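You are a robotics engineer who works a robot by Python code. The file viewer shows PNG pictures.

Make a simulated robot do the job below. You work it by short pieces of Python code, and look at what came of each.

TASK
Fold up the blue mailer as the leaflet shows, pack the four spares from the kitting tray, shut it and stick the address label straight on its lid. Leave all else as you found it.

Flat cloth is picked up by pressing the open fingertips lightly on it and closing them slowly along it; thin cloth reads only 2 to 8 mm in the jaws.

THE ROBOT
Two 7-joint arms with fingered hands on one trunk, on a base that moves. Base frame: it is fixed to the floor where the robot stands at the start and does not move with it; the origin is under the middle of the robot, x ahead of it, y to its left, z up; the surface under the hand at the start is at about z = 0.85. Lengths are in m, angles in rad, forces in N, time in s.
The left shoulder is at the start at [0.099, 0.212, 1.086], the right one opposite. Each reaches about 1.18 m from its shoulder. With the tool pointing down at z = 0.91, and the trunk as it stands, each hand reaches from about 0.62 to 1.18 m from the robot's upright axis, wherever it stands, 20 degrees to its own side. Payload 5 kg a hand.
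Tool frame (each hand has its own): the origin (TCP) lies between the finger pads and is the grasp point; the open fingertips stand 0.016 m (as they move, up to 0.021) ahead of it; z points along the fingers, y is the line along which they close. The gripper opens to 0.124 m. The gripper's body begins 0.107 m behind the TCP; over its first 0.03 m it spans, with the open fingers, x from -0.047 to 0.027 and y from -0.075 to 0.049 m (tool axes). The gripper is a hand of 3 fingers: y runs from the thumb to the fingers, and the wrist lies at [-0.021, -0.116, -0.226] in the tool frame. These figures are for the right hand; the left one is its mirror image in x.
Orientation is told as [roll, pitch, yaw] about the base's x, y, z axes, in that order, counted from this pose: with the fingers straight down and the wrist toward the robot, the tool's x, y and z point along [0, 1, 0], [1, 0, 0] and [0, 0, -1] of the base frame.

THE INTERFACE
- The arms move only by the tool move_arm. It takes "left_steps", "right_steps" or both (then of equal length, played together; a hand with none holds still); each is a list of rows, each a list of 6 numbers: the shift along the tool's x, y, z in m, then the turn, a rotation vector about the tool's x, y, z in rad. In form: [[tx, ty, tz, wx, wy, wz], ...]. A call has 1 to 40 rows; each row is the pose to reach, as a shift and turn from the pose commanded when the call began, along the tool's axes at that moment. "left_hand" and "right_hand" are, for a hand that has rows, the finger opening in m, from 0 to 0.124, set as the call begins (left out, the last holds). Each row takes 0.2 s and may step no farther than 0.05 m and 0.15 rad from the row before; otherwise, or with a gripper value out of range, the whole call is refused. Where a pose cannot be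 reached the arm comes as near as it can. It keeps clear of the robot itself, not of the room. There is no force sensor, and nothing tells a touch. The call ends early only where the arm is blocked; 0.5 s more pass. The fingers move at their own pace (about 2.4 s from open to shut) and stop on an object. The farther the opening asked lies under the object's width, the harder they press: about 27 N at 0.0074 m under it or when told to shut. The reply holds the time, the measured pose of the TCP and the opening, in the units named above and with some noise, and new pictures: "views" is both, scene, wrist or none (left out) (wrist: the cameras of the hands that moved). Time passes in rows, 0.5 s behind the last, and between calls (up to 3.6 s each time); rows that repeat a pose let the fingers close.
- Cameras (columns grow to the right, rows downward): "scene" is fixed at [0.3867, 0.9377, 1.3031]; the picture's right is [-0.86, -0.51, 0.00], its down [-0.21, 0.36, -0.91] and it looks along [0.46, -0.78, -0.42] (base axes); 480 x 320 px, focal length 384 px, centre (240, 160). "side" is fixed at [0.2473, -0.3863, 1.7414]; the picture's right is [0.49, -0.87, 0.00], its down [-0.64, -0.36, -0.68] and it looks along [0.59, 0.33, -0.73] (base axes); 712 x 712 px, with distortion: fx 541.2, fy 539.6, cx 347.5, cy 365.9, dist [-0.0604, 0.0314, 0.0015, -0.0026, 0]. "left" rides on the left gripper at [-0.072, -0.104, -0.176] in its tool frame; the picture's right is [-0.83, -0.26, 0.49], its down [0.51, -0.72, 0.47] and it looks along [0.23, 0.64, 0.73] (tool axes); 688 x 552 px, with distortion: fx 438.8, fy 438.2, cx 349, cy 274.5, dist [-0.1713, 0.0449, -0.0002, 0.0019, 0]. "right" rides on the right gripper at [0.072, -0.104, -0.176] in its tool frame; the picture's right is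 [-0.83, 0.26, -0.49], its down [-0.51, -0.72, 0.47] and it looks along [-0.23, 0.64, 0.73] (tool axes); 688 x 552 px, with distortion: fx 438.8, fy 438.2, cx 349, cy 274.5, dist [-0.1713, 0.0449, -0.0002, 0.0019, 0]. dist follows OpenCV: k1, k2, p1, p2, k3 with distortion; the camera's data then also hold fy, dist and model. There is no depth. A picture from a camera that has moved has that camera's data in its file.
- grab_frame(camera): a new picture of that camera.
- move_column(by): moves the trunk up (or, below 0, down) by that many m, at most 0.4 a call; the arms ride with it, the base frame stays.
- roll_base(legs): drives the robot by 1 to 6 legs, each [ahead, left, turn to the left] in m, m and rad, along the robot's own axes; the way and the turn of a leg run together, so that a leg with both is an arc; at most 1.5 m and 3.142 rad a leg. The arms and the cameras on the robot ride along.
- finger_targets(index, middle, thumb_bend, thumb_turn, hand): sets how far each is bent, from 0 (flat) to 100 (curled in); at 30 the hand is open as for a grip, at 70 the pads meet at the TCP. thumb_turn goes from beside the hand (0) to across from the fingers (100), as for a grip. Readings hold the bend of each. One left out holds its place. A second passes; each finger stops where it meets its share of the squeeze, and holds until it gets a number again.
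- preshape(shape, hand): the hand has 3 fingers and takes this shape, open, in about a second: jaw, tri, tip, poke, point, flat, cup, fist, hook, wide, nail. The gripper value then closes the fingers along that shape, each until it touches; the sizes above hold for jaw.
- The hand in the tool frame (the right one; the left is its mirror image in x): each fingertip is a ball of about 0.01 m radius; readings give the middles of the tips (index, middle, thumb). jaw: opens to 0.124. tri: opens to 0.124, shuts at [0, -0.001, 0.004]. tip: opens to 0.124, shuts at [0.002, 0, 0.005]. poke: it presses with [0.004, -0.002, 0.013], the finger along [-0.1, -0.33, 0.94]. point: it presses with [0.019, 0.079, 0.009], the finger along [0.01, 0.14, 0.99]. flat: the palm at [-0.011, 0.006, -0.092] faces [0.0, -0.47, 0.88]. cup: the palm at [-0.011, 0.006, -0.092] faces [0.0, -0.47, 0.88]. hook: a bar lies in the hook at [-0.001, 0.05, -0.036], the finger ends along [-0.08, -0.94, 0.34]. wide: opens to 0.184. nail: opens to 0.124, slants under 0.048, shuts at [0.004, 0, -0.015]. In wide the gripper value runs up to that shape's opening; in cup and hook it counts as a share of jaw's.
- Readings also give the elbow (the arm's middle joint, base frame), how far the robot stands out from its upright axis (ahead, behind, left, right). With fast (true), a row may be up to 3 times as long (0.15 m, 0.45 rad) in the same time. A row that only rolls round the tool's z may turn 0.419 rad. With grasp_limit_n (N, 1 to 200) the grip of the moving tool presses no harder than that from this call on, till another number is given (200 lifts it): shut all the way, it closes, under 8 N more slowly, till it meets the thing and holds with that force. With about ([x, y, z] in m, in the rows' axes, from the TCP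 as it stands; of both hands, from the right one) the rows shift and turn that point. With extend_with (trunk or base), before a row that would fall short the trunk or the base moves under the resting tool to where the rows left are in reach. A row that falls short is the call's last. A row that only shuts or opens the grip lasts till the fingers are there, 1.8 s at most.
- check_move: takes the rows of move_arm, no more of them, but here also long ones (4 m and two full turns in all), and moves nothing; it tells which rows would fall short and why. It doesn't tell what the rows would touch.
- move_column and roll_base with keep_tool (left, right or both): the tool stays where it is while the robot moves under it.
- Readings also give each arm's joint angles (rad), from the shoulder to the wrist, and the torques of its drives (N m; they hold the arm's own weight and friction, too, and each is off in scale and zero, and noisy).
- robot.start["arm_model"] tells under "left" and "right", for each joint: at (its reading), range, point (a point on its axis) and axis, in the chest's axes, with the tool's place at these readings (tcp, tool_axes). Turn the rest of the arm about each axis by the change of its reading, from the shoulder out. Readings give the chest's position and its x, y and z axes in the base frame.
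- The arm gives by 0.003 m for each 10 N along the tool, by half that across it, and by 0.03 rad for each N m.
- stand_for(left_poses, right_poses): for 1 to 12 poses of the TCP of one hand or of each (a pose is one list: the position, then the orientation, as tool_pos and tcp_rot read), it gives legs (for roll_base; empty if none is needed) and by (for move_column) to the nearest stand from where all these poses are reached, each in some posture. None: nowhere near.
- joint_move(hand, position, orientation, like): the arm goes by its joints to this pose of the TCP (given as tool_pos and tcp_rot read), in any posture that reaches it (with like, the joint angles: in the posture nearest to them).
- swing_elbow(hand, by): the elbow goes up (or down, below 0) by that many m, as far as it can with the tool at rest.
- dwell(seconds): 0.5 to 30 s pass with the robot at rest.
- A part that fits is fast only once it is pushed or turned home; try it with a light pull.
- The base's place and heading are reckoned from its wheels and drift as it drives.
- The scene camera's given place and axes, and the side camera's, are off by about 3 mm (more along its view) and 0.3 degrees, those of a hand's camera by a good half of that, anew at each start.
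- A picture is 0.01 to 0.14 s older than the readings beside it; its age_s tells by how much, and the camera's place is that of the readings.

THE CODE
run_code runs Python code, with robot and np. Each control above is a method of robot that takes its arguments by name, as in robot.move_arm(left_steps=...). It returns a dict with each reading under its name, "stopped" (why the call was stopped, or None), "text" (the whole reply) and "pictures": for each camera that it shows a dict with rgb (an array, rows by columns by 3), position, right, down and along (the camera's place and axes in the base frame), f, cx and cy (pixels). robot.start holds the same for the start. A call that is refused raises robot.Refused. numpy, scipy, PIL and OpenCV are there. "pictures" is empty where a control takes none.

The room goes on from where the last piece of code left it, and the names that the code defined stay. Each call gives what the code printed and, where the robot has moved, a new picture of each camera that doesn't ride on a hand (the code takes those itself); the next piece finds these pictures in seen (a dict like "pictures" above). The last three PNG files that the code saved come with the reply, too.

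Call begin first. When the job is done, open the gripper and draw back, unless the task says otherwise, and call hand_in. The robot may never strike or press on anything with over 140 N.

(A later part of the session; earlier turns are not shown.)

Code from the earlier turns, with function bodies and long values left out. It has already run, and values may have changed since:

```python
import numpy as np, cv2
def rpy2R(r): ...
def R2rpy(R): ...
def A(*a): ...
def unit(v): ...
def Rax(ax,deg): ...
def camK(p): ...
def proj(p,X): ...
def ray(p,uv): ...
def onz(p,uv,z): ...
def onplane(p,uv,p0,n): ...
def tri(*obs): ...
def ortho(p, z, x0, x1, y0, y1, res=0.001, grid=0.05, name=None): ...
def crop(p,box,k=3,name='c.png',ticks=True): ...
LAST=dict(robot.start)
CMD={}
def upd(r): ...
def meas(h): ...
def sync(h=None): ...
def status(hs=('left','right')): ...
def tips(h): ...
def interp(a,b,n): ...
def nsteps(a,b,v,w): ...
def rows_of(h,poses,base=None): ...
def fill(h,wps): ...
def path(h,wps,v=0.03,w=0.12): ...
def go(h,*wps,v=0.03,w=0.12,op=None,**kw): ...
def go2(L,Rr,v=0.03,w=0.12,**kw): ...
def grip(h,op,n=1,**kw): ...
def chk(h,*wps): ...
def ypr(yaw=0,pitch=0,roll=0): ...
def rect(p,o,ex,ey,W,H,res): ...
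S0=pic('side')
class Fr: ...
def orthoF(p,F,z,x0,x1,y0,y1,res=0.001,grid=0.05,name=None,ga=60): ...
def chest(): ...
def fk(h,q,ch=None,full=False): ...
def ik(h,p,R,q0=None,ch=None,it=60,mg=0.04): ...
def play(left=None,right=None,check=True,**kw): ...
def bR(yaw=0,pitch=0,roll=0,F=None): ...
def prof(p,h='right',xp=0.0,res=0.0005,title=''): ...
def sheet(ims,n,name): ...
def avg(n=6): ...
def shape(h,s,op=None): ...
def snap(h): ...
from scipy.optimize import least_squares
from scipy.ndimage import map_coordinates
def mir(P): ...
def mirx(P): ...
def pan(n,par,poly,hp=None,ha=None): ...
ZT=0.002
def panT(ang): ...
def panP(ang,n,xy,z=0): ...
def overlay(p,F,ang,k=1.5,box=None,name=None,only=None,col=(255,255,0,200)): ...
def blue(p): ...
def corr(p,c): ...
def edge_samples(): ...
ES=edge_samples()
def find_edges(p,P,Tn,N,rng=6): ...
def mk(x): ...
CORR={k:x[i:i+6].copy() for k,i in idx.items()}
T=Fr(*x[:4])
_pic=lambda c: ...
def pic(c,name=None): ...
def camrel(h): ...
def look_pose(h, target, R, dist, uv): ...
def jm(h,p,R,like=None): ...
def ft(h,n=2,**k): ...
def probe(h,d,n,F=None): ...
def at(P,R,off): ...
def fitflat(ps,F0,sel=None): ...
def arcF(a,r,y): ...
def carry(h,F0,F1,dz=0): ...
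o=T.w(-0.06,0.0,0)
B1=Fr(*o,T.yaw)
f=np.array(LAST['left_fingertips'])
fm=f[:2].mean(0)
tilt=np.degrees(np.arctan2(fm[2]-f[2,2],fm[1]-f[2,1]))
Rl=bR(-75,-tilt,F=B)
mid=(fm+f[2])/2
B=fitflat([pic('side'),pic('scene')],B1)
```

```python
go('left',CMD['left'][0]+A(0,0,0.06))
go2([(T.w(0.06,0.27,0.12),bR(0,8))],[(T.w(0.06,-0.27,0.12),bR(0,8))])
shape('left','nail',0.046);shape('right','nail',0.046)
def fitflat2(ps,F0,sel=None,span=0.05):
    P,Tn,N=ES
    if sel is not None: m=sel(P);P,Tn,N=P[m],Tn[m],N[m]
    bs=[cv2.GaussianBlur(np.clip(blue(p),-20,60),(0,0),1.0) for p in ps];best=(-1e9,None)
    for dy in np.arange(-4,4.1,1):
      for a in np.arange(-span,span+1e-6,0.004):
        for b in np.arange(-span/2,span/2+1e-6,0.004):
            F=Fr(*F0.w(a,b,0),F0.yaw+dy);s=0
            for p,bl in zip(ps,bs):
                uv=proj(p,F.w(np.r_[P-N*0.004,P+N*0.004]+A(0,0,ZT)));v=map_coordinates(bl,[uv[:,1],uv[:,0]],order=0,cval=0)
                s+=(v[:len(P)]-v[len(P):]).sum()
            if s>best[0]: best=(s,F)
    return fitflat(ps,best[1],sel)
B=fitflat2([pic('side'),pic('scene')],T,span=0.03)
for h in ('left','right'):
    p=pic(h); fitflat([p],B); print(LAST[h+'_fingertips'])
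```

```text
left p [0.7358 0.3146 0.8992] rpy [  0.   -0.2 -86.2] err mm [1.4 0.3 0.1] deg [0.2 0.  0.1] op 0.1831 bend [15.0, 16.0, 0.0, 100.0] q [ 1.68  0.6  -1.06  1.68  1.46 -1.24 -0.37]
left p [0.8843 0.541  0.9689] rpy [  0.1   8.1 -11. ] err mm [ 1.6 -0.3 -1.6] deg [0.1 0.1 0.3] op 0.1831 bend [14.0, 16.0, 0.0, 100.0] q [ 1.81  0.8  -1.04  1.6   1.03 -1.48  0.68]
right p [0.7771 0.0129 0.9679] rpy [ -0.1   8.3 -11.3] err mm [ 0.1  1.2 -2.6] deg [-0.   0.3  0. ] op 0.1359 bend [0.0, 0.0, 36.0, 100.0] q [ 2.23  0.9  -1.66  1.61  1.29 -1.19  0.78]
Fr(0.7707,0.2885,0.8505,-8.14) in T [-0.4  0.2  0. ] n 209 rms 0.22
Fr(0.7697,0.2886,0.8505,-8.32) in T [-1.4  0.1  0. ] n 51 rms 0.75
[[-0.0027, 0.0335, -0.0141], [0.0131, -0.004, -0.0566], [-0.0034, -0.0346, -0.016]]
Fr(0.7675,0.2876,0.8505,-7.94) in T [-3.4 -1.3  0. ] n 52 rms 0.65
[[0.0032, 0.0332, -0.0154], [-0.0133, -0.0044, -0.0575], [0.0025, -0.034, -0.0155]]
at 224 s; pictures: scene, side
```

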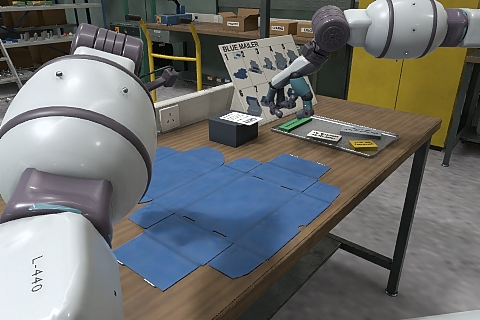

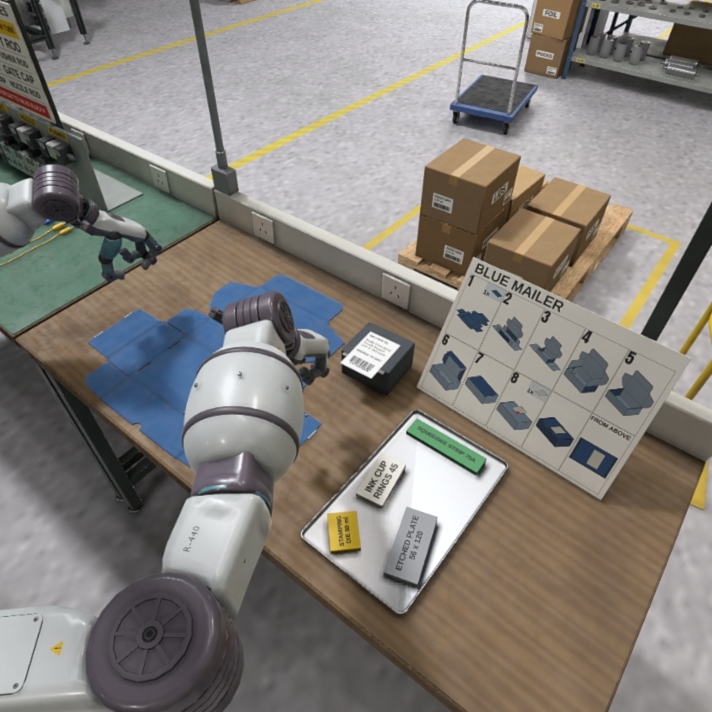

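```python
def jac(h,P=None):
    Pt,RR,ax,pt=fk(h,LAST[h+'_joint angles'],full=True); P=Pt if P is None else P
    return np.cross(ax,P-pt)   # 7x3
def tq(h,n=1):
    v=[np.array(LAST[h+'_joint torques'])]
    for i in range(n-1): upd(robot.dwell(seconds=0.5)); v.append(np.array(LAST[h+'_joint torques']))
    return np.mean(v,0)
WJ=A(1,1,1,1,3,3,3)
def force(h,t0,P=None):
    J=jac(h,P);d=np.array(LAST[h+'_joint torques'])-t0
    return -np.linalg.lstsq(J*WJ[:,None],d*WJ,rcond=None)[0]   # force on the hand
def touch(hs,d=(0,0,-0.0012),n=12,th=3.0,F=None,verbose=True):
    F=F or T;d=np.array(d,float);u=unit(d);act=list(hs)
    play(**{h:[(CMD[h][0]+d,CMD[h][1])] for h in hs},quiet=True,check=False)
    t0={h:tq(h,2) for h in hs};res={}
    for i in range(n):
        play(**{h:[(CMD[h][0]+d,CMD[h][1])] for h in act},quiet=True,check=False)
        s=''
        for h in list(act):
            J=jac(h)@u;f=-(((np.array(LAST[h+'_joint torques'])-t0[h])*WJ)@(J*WJ))/((J*WJ)@(J*WJ))
            s+='%s cmd %s lag %.1f f %.1f | '%(h,(F.l(CMD[h][0])*1000).round(1),(CMD[h][0]-meas(h)[0])@u*1000,-f)
            if -f>th: act.remove(h)
        if verbose: print(s)
        if not act: break
    for h in hs: print(h,'touch' if h not in act else 'NO touch','tips',(F.l(tips(h))*1000).round(1).tolist())
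    return not act
NI={h:np.array(LAST[h+'_fingertips'][0])+A(0,-0.0062,0.0127) for h in ('left','right')}
R8=bR(0,8,F=B)
go2([at(B.w(0.095,0.255,0.05),R8,NI['left']),at(B.w(0.095,0.255,0.008),R8,NI['left'])],[at(B.w(0.095,-0.255,0.05),R8,NI['right']),at(B.w(0.095,-0.255,0.006),R8,NI['right'])],v=0.02)
touch(['left','right'],F=B)
sheet([overlay(pic(h),B,{},1.3) for h in ('left','right')],2,'a.png')
```

```text
left p [0.8729 0.5359 0.8601] rpy [ 0.3  8.1 -8. ] err mm [-1.4  1.9 -0.8] deg [0.3 0.  0.1] op 0.0452 bend [65.0, 93.0, 46.0, 100.0] q [ 1.67  0.8  -1.08  1.63  0.92 -1.38  0.78]
right p [0.8019 0.0246 0.8579] rpy [-0.1  8.1 -8. ] err mm [0.6 1.4 0.3] deg [-0.1  0.1  0.1] op 0.0459 bend [65.0, 93.0, 45.0, 100.0] q [ 2.09  0.83 -1.69  1.52  1.21 -1.04  0.76]
left cmd [ 67.8 257.7   8. ] lag 0.1 f -0.6 | right cmd [  67.9 -258.2    4.7] lag -1.7 f -0.6 | 
left cmd [ 67.8 257.7   6.8] lag -0.1 f -0.8 | right cmd [  67.9 -258.2    3.5] lag -1.3 f -0.6 | 
left cmd [ 67.8 257.7   5.6] lag -0.6 f -0.4 | right cmd [  67.9 -258.2    2.3] lag -0.6 f 0.2 | 
left cmd [ 67.8 257.7   4.4] lag -0.3 f -0.0 | right cmd [  67.9 -258.2    1.1] lag -0.7 f 0.2 | 
left cmd [ 67.8 257.7   3.2] lag -0.9 f -0.7 | right cmd [  67.9 -258.2   -0.1] lag -0.2 f 0.7 | 
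left cmd [ 67.8 257.7   2. ] lag 0.1 f -0.1 | right cmd [  67.9 -258.2   -1.3] lag 0.7 f 1.3 | 
left cmd [ 67.8 257.7   0.8] lag -0.3 f -0.7 | right cmd [  67.9 -258.2   -2.5] lag 2.1 f 4.3 | 
left cmd [ 67.8 257.7  -0.4] lag -0.1 f 1.2 | 
left cmd [ 67.8 257.7  -1.6] lag 0.6 f 3.8 | 
left touch tips [[102.6, 256.7, 9.3], [72.2, 272.5, 55.7], [36.3, 256.0, 19.6]]
right touch tips [[103.4, -254.3, 9.7], [72.4, -270.3, 57.4], [37.3, -254.6, 19.8]]
at 233 s; pictures: scene, side, a.png
```

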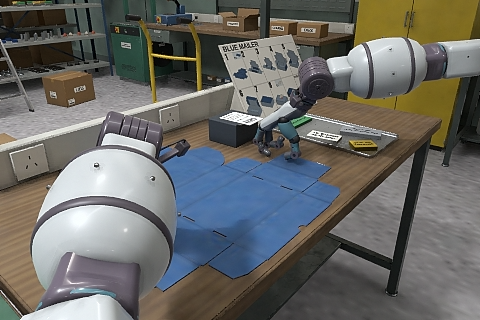

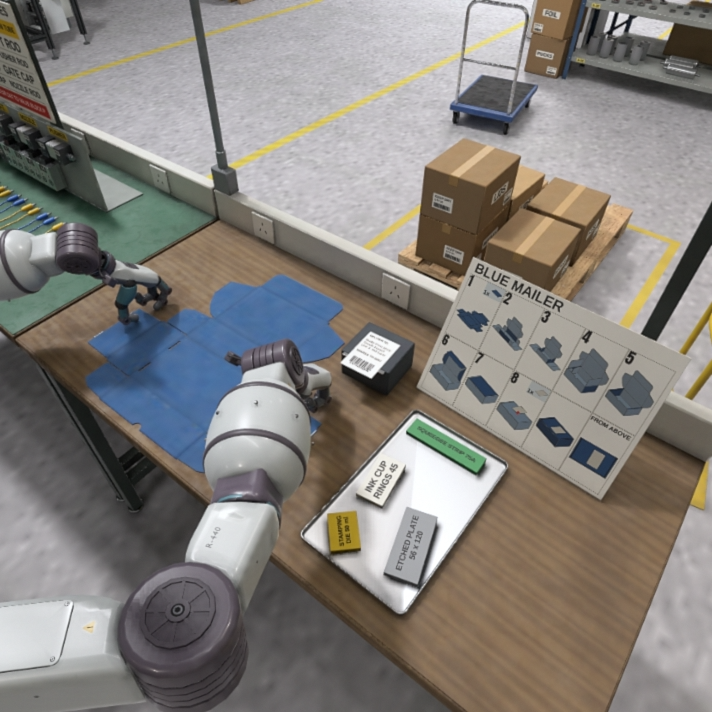

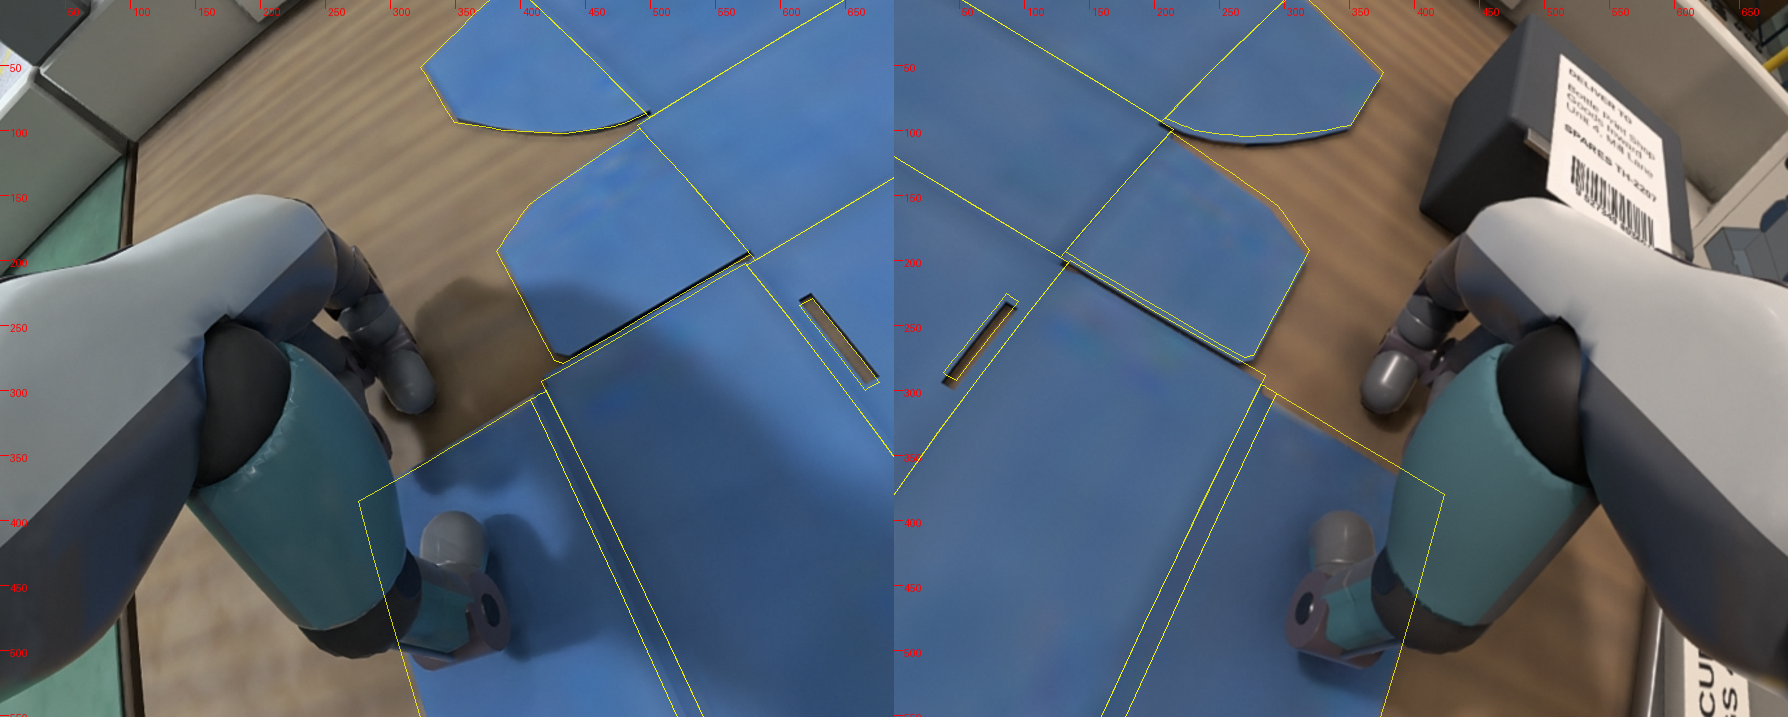

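```python
S_=pic('side')
e=onz(S0 if False else corr(S0,CORR['side']),[(20,336),(150,437),(300,563),(440,690)],0.8505); print(T.l(e))
d=B.R@A(-0.017,0,0)
go2([CMD['left'][0]+d],[CMD['right'][0]+d],v=0.005,quiet=True)
B1=Fr(*B.w(-0.05,0,0),-9.0)
go2([carry('left',B,B1)],[carry('right',B,B1)],v=0.006)
B=fitflat2([pic('side'),pic('scene')],B1,span=0.02)
sheet([overlay(pic(h),B,{},1.3) for h in ('left','right')],2,'a.png')
```

```text
[[-0.1872  0.4369  0.    ]
 [-0.1581 -0.0516  0.    ]
 [-0.1488 -0.4623  0.    ]
 [-0.1552 -0.7527  0.    ]]
left p [0.8116 0.544  0.8495] rpy [ 0.1  7.8 -8.8] err mm [-0.1  1.9  0.6] deg [ 0.1 -0.2  0.2] op 0.0445 bend [65.0, 93.0, 46.0, 100.0] q [ 1.61  0.89 -1.09  1.82  0.9  -1.38  0.87]
right p [0.733  0.0312 0.8503] rpy [ 0.2  7.4 -9.1] err mm [ 1.9 -1.4  2.3] deg [ 0.1 -0.6 -0.1] op 0.0471 bend [64.0, 93.0, 45.0, 100.0] q [ 2.08  0.96 -1.7   1.74  1.12 -1.06  0.9 ]
Fr(0.7238,0.2952,0.8505,-8.74) in T [-47.7  -2.4   0. ] n 167 rms 0.26
at 236 s; pictures: scene, side, a.png
```

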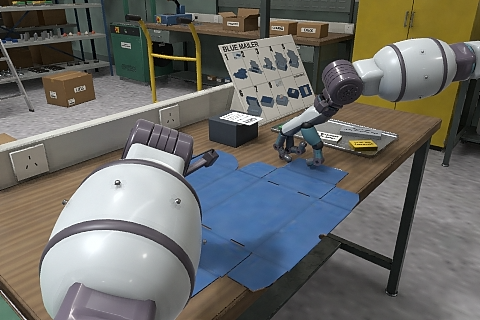

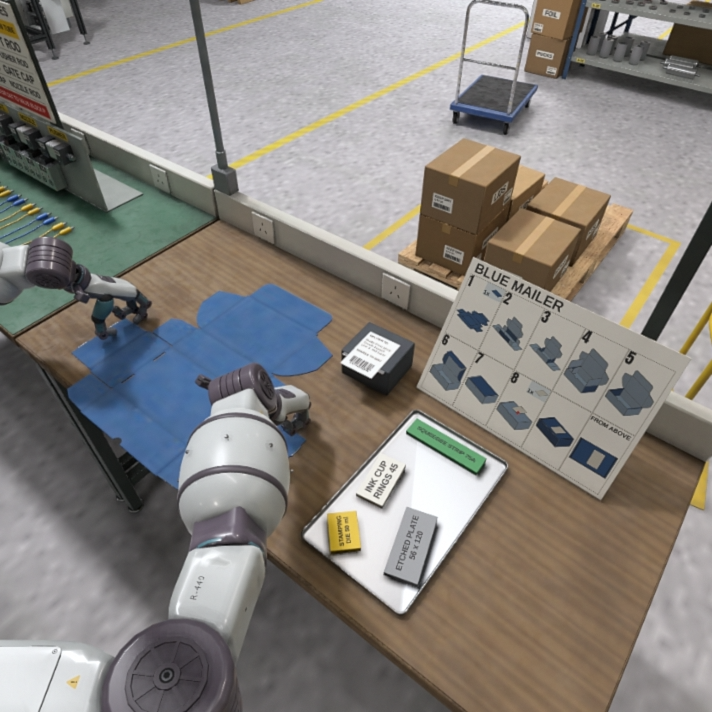

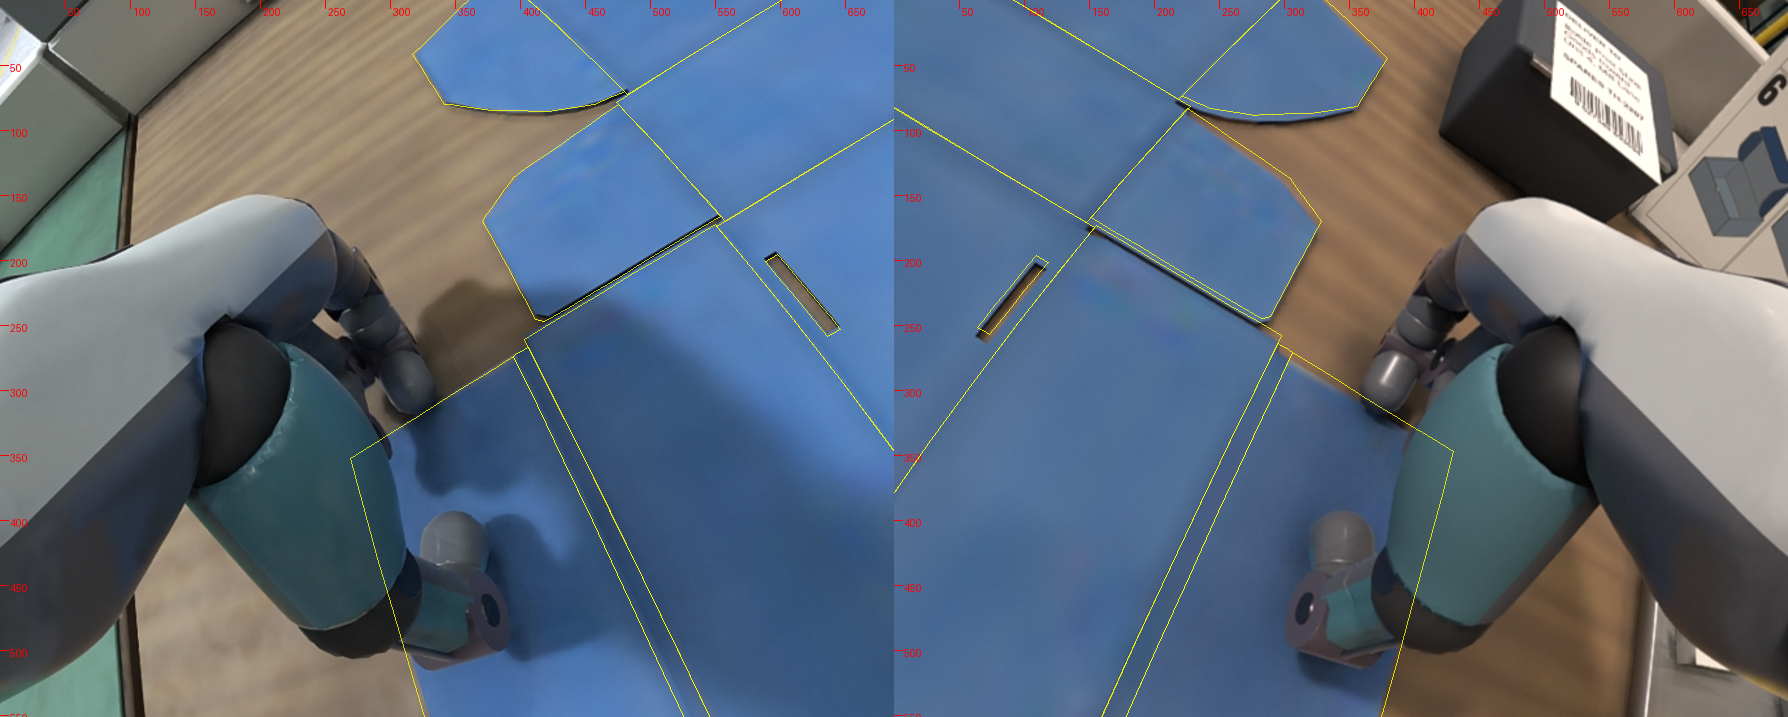

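```python
E=Fr(0.596,0.327,0.8505,-9.6); print(E.l(B.o))
B1=Fr(*E.w(0.045,E.l(B.o)[1],0),-9.6)
go2([carry('left',B,B1)],[carry('right',B,B1)],v=0.006)
d=B.R@A(0.006,0,0.0)
go2([CMD['left'][0]+d,CMD['left'][0]+d+A(0,0,0.12)],[CMD['right'][0]+d,CMD['right'][0]+d+A(0,0,0.12)])
B=fitflat2([pic('side'),pic('scene')],B1,span=0.02); print(E.l(B.o))
r=upd(robot.roll_base(legs=[[-0.09,0,0]])); print(r['robot x, y, heading'],r['stopped']); 
a=avg(2)
for h in a: CMD[h]=a[h][:2]
PL,PR=pic('left'),pic('right')
for p in (PL,PR): fitflat([p],B,sel=lambda P:P[:,0]>-0.083)
sheet([overlay(p,B,{},1.3) for p in (PL,PR)],2,'a.png')
```

```text
[ 0.1313 -0.0101 -0.    ]
left p [0.7303 0.5578 0.8488] rpy [ 0.   7.8 -9.6] err mm [ 0.   2.6 -0.1] deg [-0.  -0.2  0.3] op 0.0461 bend [65.0, 93.0, 46.0, 100.0] q [ 1.56  1.01 -1.09  2.04  0.89 -1.4   0.98]
right p [0.6432 0.0461 0.8502] rpy [ 0.1  7.5 -9.7] err mm [ 1.2 -0.8  2.2] deg [-0.  -0.5  0.2] op 0.0459 bend [65.0, 93.0, 45.0, 100.0] q [ 2.08  1.09 -1.72  2.    1.03 -1.11  1.03]
left p [0.739  0.5562 0.9683] rpy [ 0.1  8.1 -9.7] err mm [ 2.8  1.9 -0.6] deg [0.1 0.1 0.2] op 0.0454 bend [65.0, 93.0, 46.0, 100.0] q [ 1.72  0.98 -1.01  2.04  1.06 -1.58  0.93]
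right p [0.6496 0.0461 0.9672] rpy [-0.1  7.8 -9.7] err mm [ 1.6  0.1 -0.8] deg [-0.1 -0.1  0.1] op 0.0459 bend [64.0, 93.0, 45.0, 100.0] q [ 2.23  1.09 -1.63  2.    1.23 -1.26  0.94]
Fr(0.6380,0.3102,0.8505,-9.85) in T [-134.8   -4.5    0. ] n 185 rms 0.26
[ 0.0442 -0.0096  0.    ]
[-0.0936, 0.4695, -0.192] None
Fr(0.6396,0.3106,0.8505,-9.96) in T [-133.3   -3.8    0. ] n 62 rms 0.59
Fr(0.6367,0.3096,0.8505,-9.59) in T [-136.    -5.3    0. ] n 61 rms 0.68
at 245 s; pictures: scene, side, a.png
```

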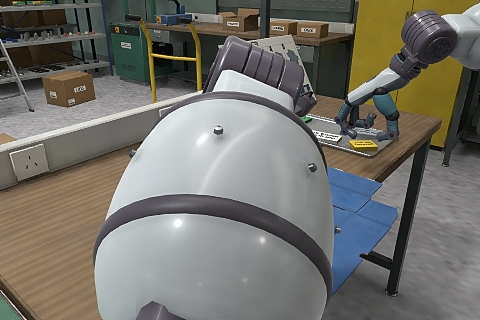

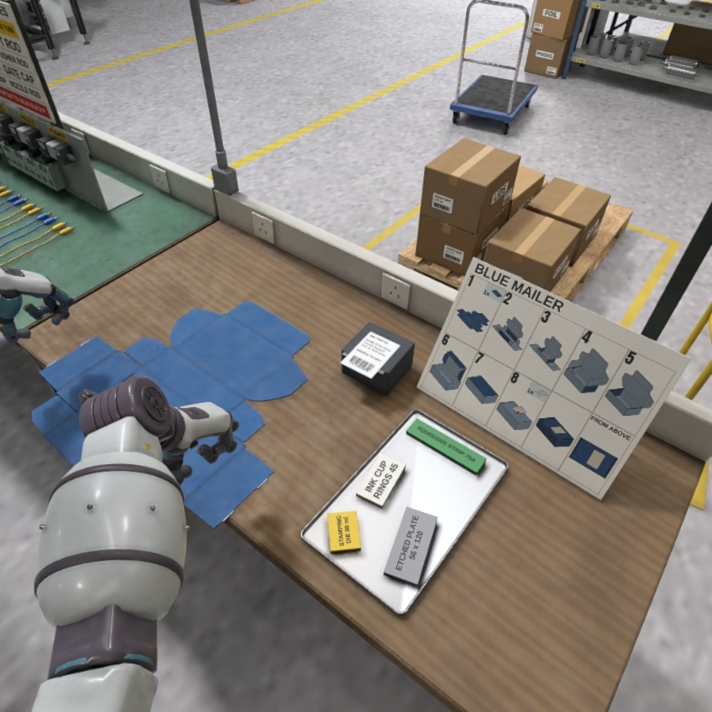

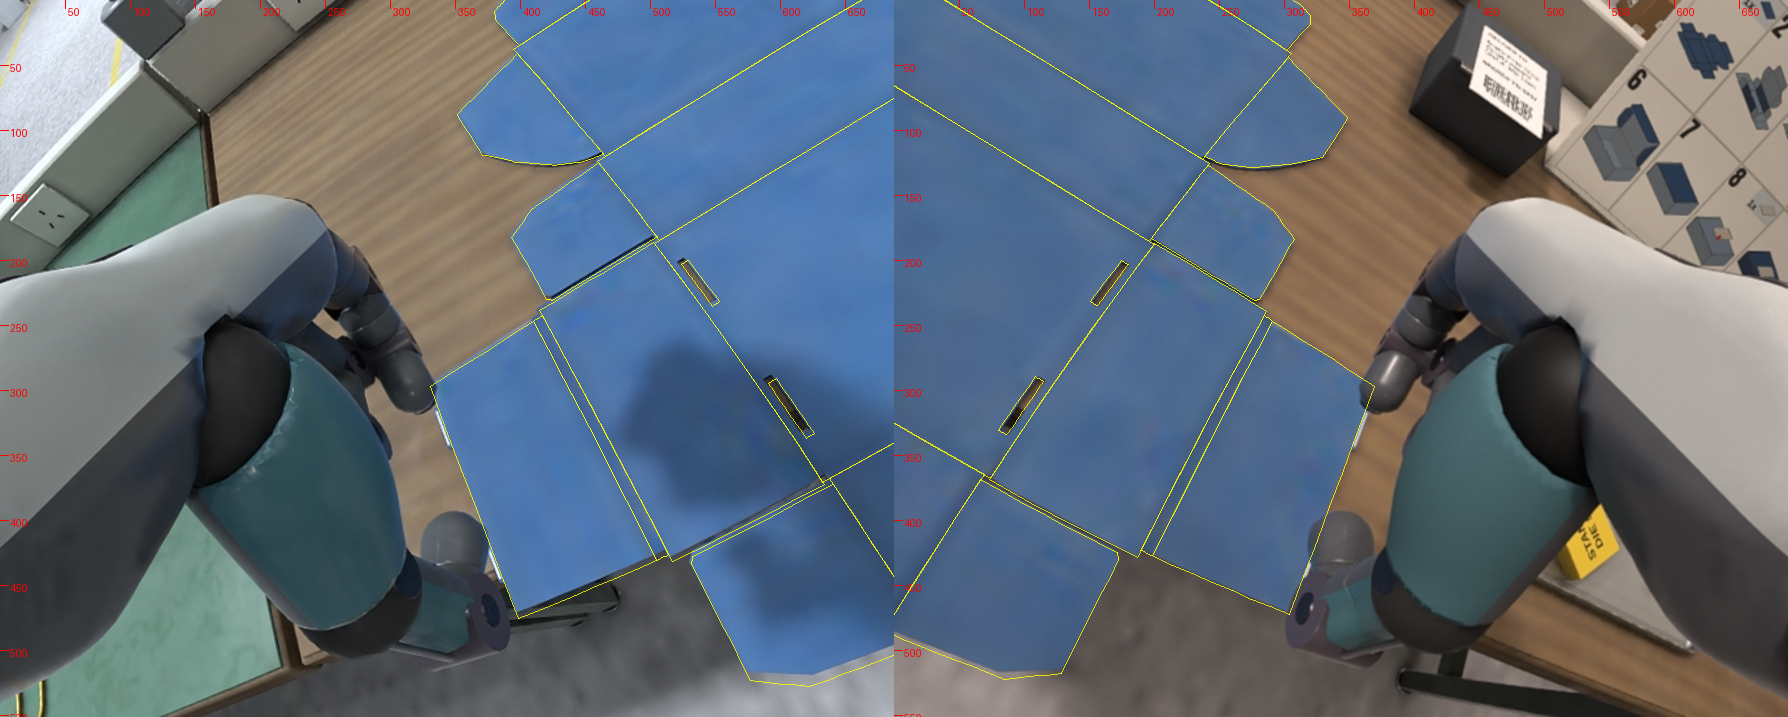

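```python
shape('left','jaw',0.10)
ft('right',index=0,middle=0)
Rl=bR(-70,0,F=B)
go('left',(B.w(0.015,0.065,0.10),Rl),(B.w(0.015,0.065,0.021),Rl))
touch(['left'],th=7,F=B,verbose=False)
TH=np.array(LAST['right_fingertips'][2])
Rr=bR(0,-20,F=B)
go('right',at(B.w(-0.20,-0.07,0.10),Rr,TH),at(B.w(-0.20,-0.07,-0.03),Rr,TH))
p=pic('right');overlay(p,B,{'F':-3},1.5,name='a.png')
```

```text
right [[0.0153, 0.1101, -0.0242], [-0.0156, 0.0774, -0.0068], [0.003, -0.0341, -0.0171]] [8.0, 29.0, 41.0, 99.0]
left p [0.6654 0.3704 0.87  ] rpy [  0.2   0.1 -79.9] err mm [ 1.5 -1.3 -1.5] deg [ 0.1 -0.1 -0. ] op 0.0984 bend [38.0, 38.0, 39.0, 98.0] q [ 1.64  0.66 -1.06  1.7   1.41 -1.18 -0.32]
left touch tips [[28.5, 6.0, 12.2], [50.5, 12.6, 13.3], [-5.6, 121.4, 13.2]]
Traceback (most recent call last):
  File "code35", line 9, in <module>
    go('right',at(B.w(-0.20,-0.07,0.10),Rr,TH),at(B.w(-0.20,-0.07,-0.03),Rr,TH))
    ~~^^^^^^^^^^^^^^^^^^^^^^^^^^^^^^^^^^^^^^^^^^^^^^^^^^^^^^^^^^^^^^^^^^^^^^^^^^
RuntimeError: NOT MOVED: right hand would fall short: row 8, 9, 10 (row 8: joint 4 at its end (1 is at the shoulder); short by 0.027 m and 0.052 rad; another posture of the arm reaches the last pose; with extend_with the robot looks for a place from which the rows are in reach)
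right fingertips at the last pose, as now bent (base frame): [[0.568, 0.266, 0.887], [0.576, 0.233, 0.885], [0.429, 0.277, 0.821]]
at 257 s; pictures: scene, side
```

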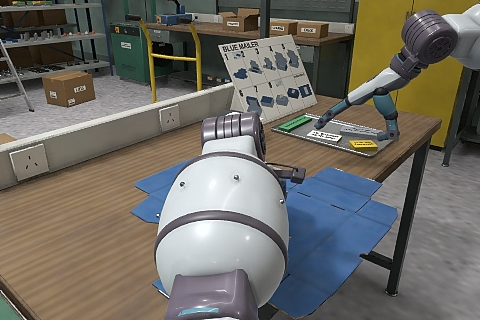

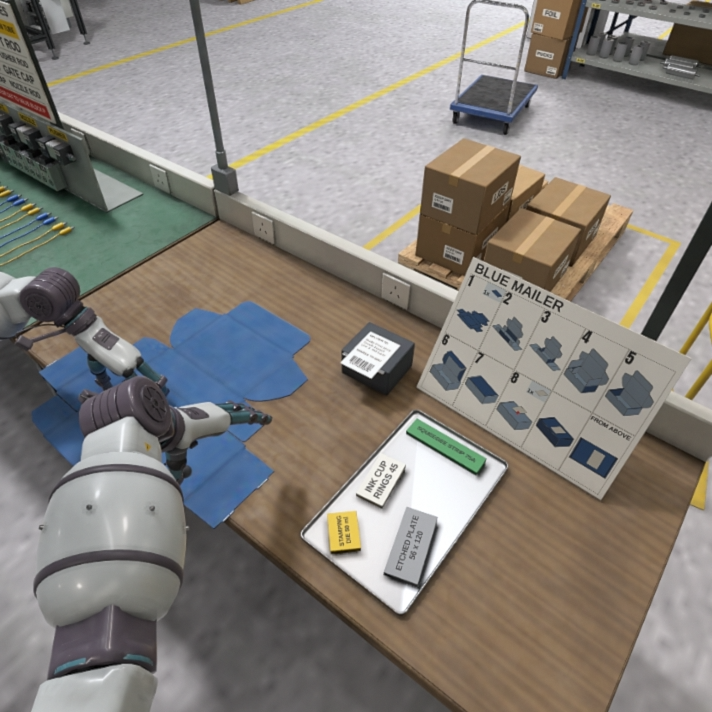

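```python
upd(robot.dwell(seconds=0.5)); print(LAST['right_fingertips'])
def ok(h,*wps):
    t=chk(h,*wps); return 'OK' if 'every row is in reach' in t else t.split('\n')[0][:170]
for yaw in (-30,-15,0,15,30):
    for pt in (-10,-20):
        R_=bR(yaw,pt,F=B)
        print(yaw,pt,ok('right',at(B.w(-0.185,-0.07,0.10),R_,TH),at(B.w(-0.185,-0.07,-0.025),R_,TH),at(B.w(-0.14,-0.07,-0.025),R_,TH),at(B.w(-0.06,-0.07,0.06),R_,TH)))
```

```text
[[0.0157, 0.1183, -0.0306], [-0.0148, 0.131, -0.024], [0.0037, -0.034, -0.0157]]
-30 -10 OK
-30 -20 OK
-15 -10 OK
-15 -20 OK
0 -10 OK
0 -20 right hand would fall short: row 1 (row 1: joint 4 at its end (1 is at the shoulder); short by 0.007 m and 0.017 rad; another posture of the arm reaches the last pose; wi
15 -10 OK
15 -20 OK
30 -10 OK
30 -20 OK
at 257 s; pictures: scene, side
```

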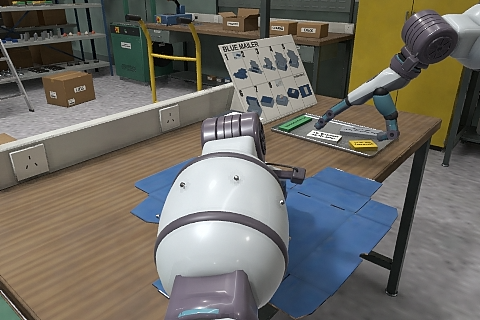

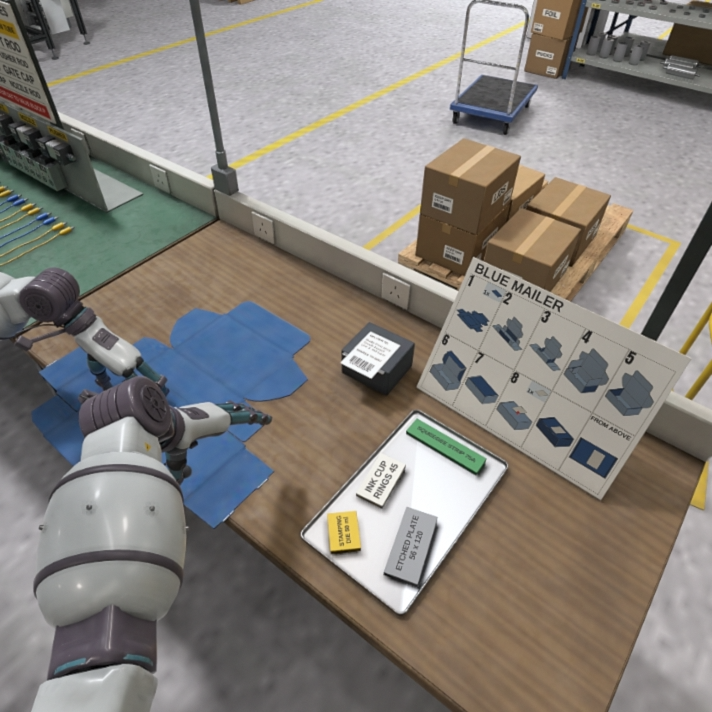

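```python
TH=np.array(LAST['right_fingertips'][2]);Rr=bR(0,-13,F=B)
def arcP(F,a,r,y,off=0.012,hx=-0.082,sx=-1):
    a=np.radians(a);return F.w(hx+sx*(r*np.cos(a)+off*np.sin(a)),y,0.002+r*np.sin(a)-off*np.cos(a))
go('right',at(B.w(-0.187,-0.07,0.10),Rr,TH),at(B.w(-0.187,-0.07,-0.022),Rr,TH),at(B.w(-0.152,-0.07,-0.022),Rr,TH),v=0.02)
play(right=[at(arcP(B,a,0.070,-0.07),Rr,TH) for a in np.arange(-5,45.1,5)])
a=overlay(pic('right'),B,{'F':45},1.3)
play(right=[at(arcP(B,a,0.068,-0.07),Rr,TH) for a in np.arange(50,90.1,5)])
b=overlay(pic('right'),B,{'F':90},1.3)
sheet([a,b],2,'a.png')
go('right',CMD['right'][0]+B.R@A(-0.06,0,0.0),v=0.01)
overlay(pic('right'),B,{'F':70},1.3,name='b.png')
```

```text
right p [0.5114 0.2593 0.8195] rpy [  0.2 -12.9  -9.6] err mm [-0.3  2.  -1.4] deg [0.2 0.1 0.3] op 0.139 bend [0.0, 0.0, 37.0, 100.0] q [ 1.94  0.84 -1.81  2.33  0.34 -1.4   1.67]
right p [0.5218 0.2558 0.8856] rpy [  0.2 -13.5  -9.6] err mm [-1.8  0.6 -0.3] deg [ 0.1 -0.5  0.3] op 0.1413 bend [0.0, 0.0, 36.0, 100.0] q [ 2.04  0.86 -1.75  2.35  0.48 -1.42  1.62]
right p [0.5673 0.2488 0.9122] rpy [  0.2 -13.2  -9.6] err mm [-1.6  1.4 -0.7] deg [ 0.1 -0.2  0.3] op 0.1426 bend [0.0, 0.0, 36.0, 100.0] q [ 2.09  0.84 -1.71  2.26  0.57 -1.37  1.55]
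right p [0.5097 0.26   0.9127] rpy [  0.2 -13.1  -9.6] err mm [-0.   2.4 -0.2] deg [ 0.2 -0.1  0.3] op 0.1392 bend [0.0, 0.0, 37.0, 100.0] q [ 2.09  0.87 -1.72  2.4   0.55 -1.46  1.62]
at 268 s; pictures: scene, side, a.png, b.png
```

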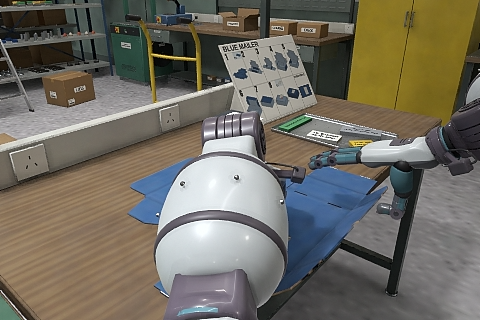

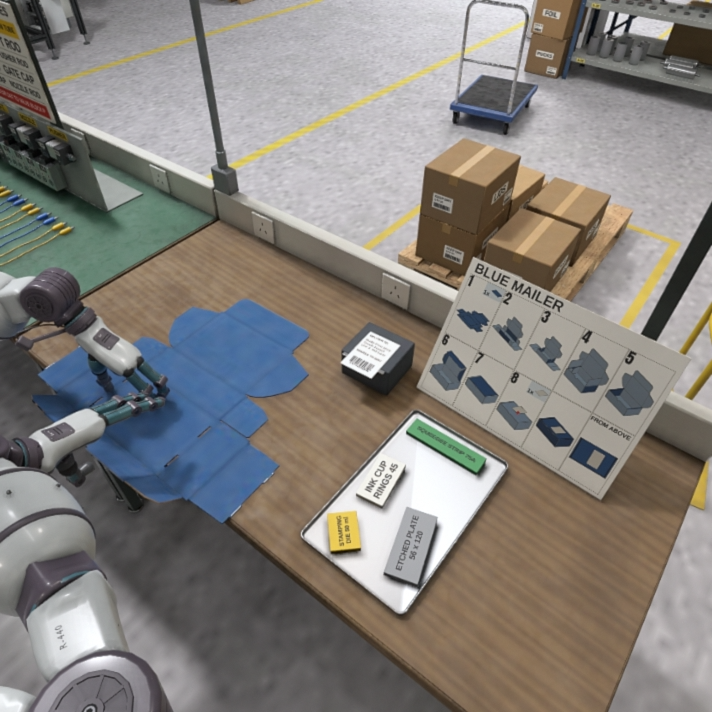

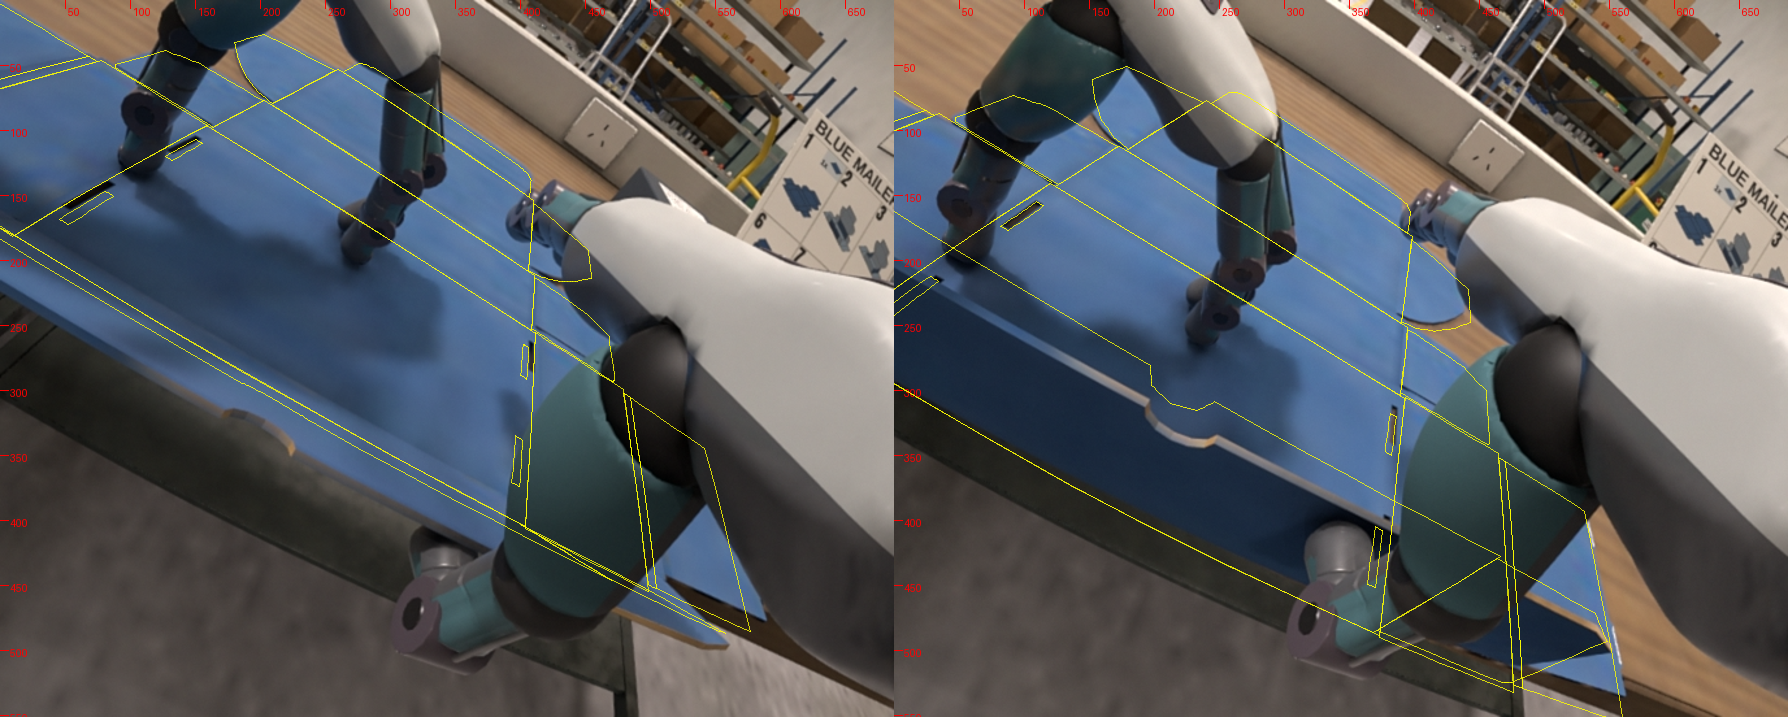

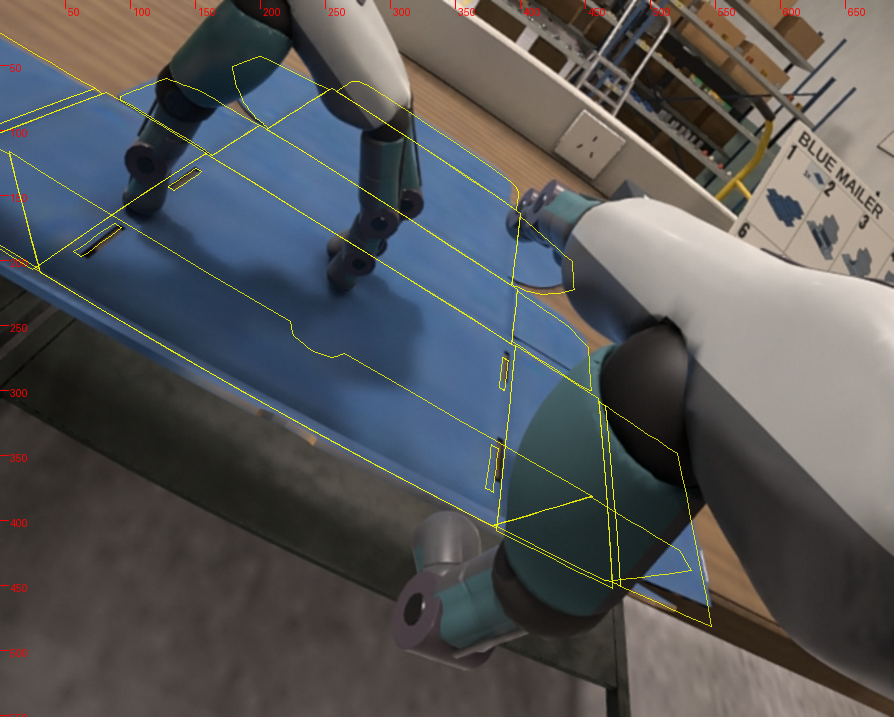

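```python
ANG={}
def solve(obs,F,ang,free,pose=False,verbose=True):
    # obs: (pic, panel, (x,y[,z]) in mm flat coords, uv)
    x0=np.r_[[ang.get(n,0.) for n in free],[0,0,0] if pose else []]
    def mk(x):
        a=dict(ang);a.update(zip(free,x));G=Fr(*F.w(x[-3]/1000,x[-2]/1000,0),F.yaw+x[-1]) if pose else F
        return G,a
    def res(x):
        G,a=mk(x);Tm=panT(a);o=[]
        for p,n,xy,uv in obs:
            X=A(xy[0],xy[1],xy[2] if len(xy)>2 else 0)/1000;o.append(proj(p,G.w(Tm[n][0]@X+Tm[n][1]))-uv)
        return np.r_[np.concatenate(o),(x-x0)*0.003]
    s=least_squares(res,x0,loss='soft_l1');G,a=mk(s.x)
    if verbose: print(G,{n:round(float(a[n]),1) for n in free},'res',s.fun[:2*len(obs)].round(1))
    return G,a
ps=[pic('side'),pic('scene'),pic('left'),pic('right')]
B=fitflat(ps[:2],B,sel=lambda P:P[:,0]>-0.07)
sheet([overlay(ps[0],B,{'F':38},3,(0,300,300,540),only=['F','eFL','eFR','base']),overlay(ps[1],B,{'F':38},3,(180,80,480,320),only=['F','eFL','eFR','base'])],2,'a.png')
overlay(ps[2],B,{'F':38},1.5,name='b.png')
```

```text
Fr(0.6426,0.3072,0.8505,-7.84) in T [-129.7   -6.6    0. ] n 121 rms 0.22
at 268 s; pictures: a.png, b.png
```

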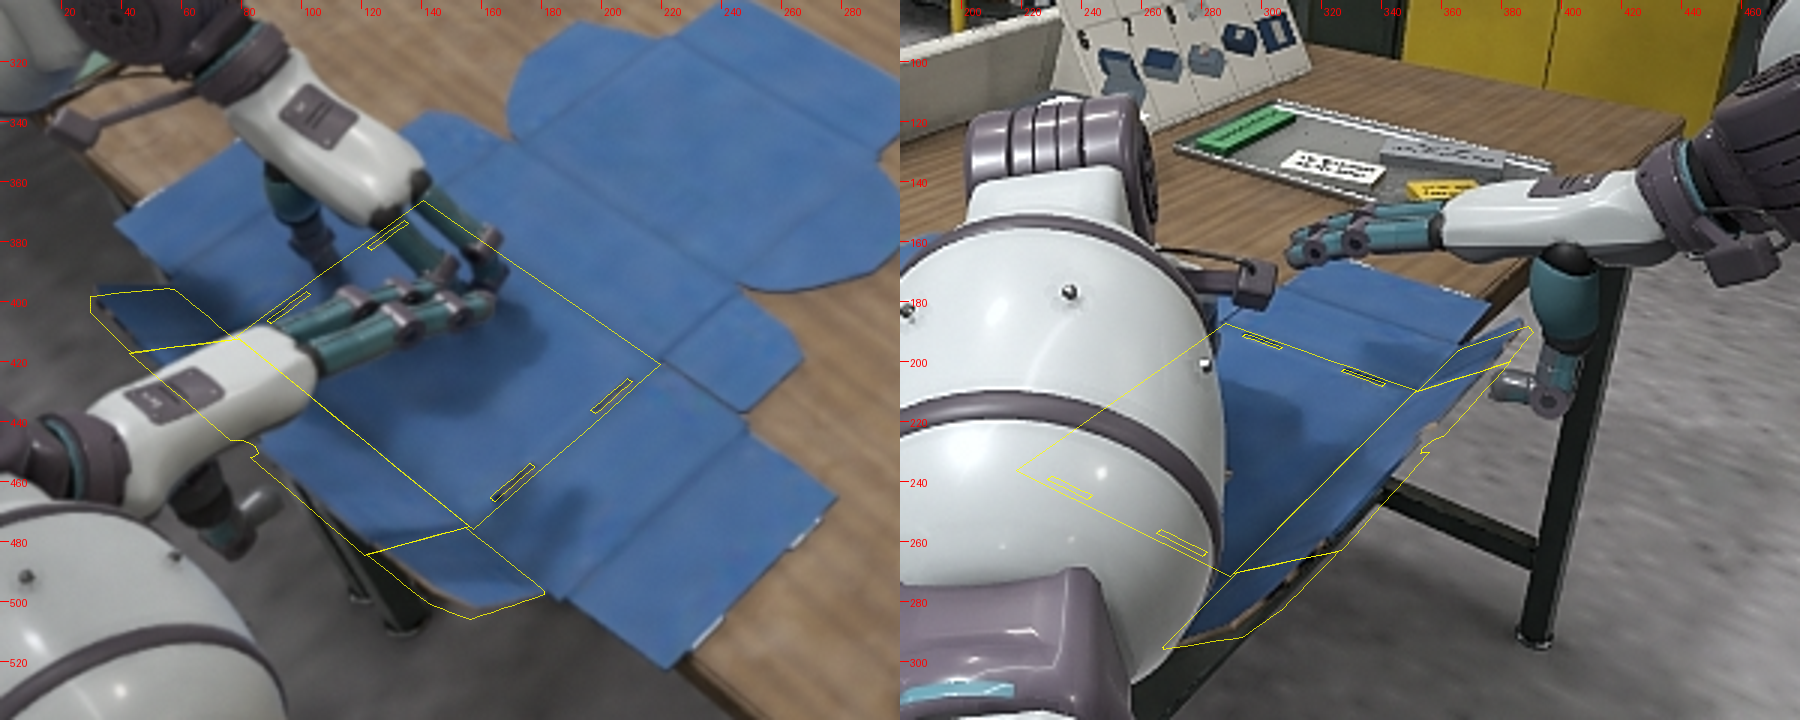

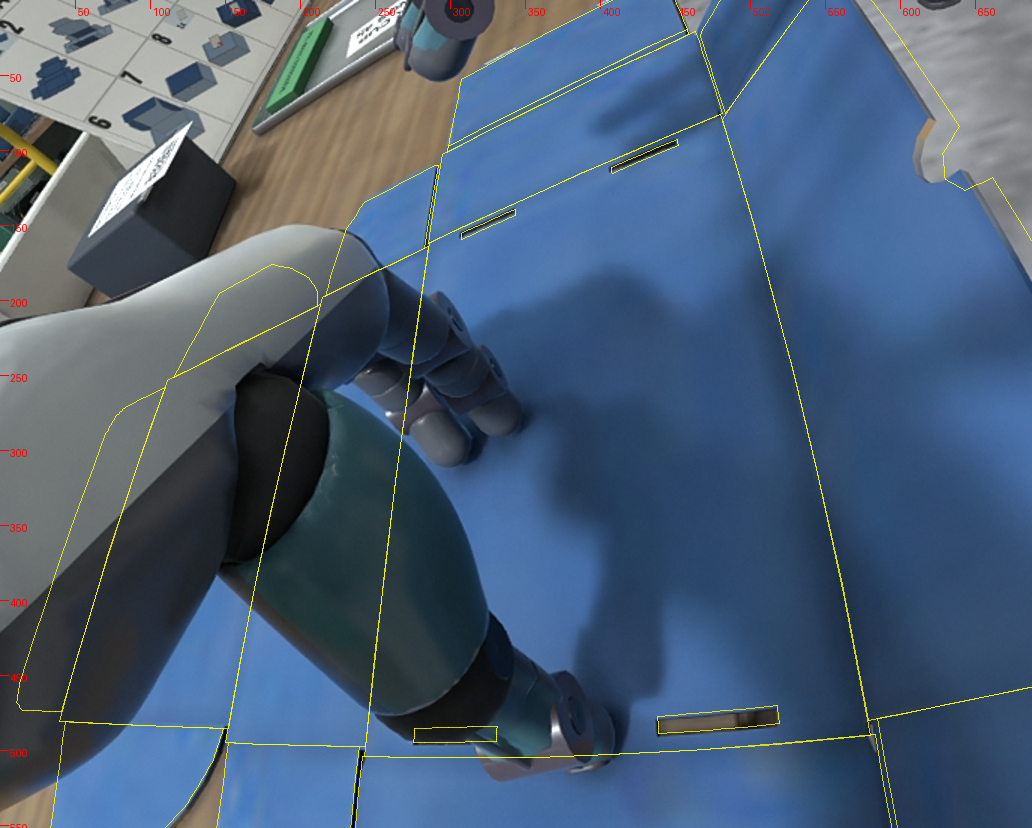

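```python
go('right',CMD['right'][0]+B.R@A(-0.01,0,0.05))
go('left',CMD['left'][0]+A(0,0,0.015),(B.w(0.035,0.055,0.03),bR(-80,0,F=B)),B.w(0.035,0.055,0.021))
touch(['left'],th=14,F=B,verbose=False)
shape('right','flat');upd(robot.dwell(seconds=1)); print(LAST['right_fingertips'])
MF=np.array(LAST['right_fingertips'][1]);Rr=bR(0,-15,F=B)
for yaw in (0,15,30,45):
    R_=bR(yaw,-15,F=B);print(yaw,ok('right',at(B.w(-0.17,0.035,0.10),R_,MF),at(B.w(-0.17,0.035,0.045),R_,MF),at(B.w(-0.04,0.035,0.06),R_,MF)))
```

```text
right p [0.4998 0.2621 0.9633] rpy [  0.2 -13.1  -9.6] err mm [-0.   3.1  0.4] deg [ 0.2 -0.1  0.3] op 0.1391 bend [0.0, 0.0, 37.0, 100.0] q [ 2.17  0.88 -1.66  2.44  0.67 -1.5   1.6 ]
left p [0.6857 0.3562 0.8686] rpy [  0.   -0.1 -87.6] err mm [ 0.9 -0.7 -2.9] deg [-0.1 -0.   0.2] op 0.1002 bend [38.0, 38.0, 37.0, 99.0] q [ 1.67  0.6  -1.05  1.57  1.5  -1.24 -0.52]
left touch tips [[38.0, -6.2, 13.2], [61.3, -2.3, 13.8], [24.3, 113.6, 13.0]]
[[0.0163, 0.1189, -0.0317], [-0.0148, 0.131, -0.024], [0.052, 0.0695, -0.0573]]
0 right hand would fall short: row 1, 2, 3 (row 1: joint 4 at its end (1 is at the shoulder); short by 0.153 m and 0.052 rad; another posture of the arm reaches the last po
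15 right hand would fall short: row 1, 2, 3 (row 1: joint 4 at its end (1 is at the shoulder); short by 0.146 m and 0.227 rad; another posture of the arm reaches the last po
30 right hand would fall short: row 1, 2, 3 (row 1: joint 4 at its end (1 is at the shoulder); short by 0.132 m and 0.436 rad; another posture of the arm reaches the last po
45 right hand would fall short: row 1, 2 (row 1: joint 4 at its end (1 is at the shoulder); short by 0.11 m and 0.593 rad; another posture of the arm reaches the last pose;
at 277 s; pictures: scene, side
```

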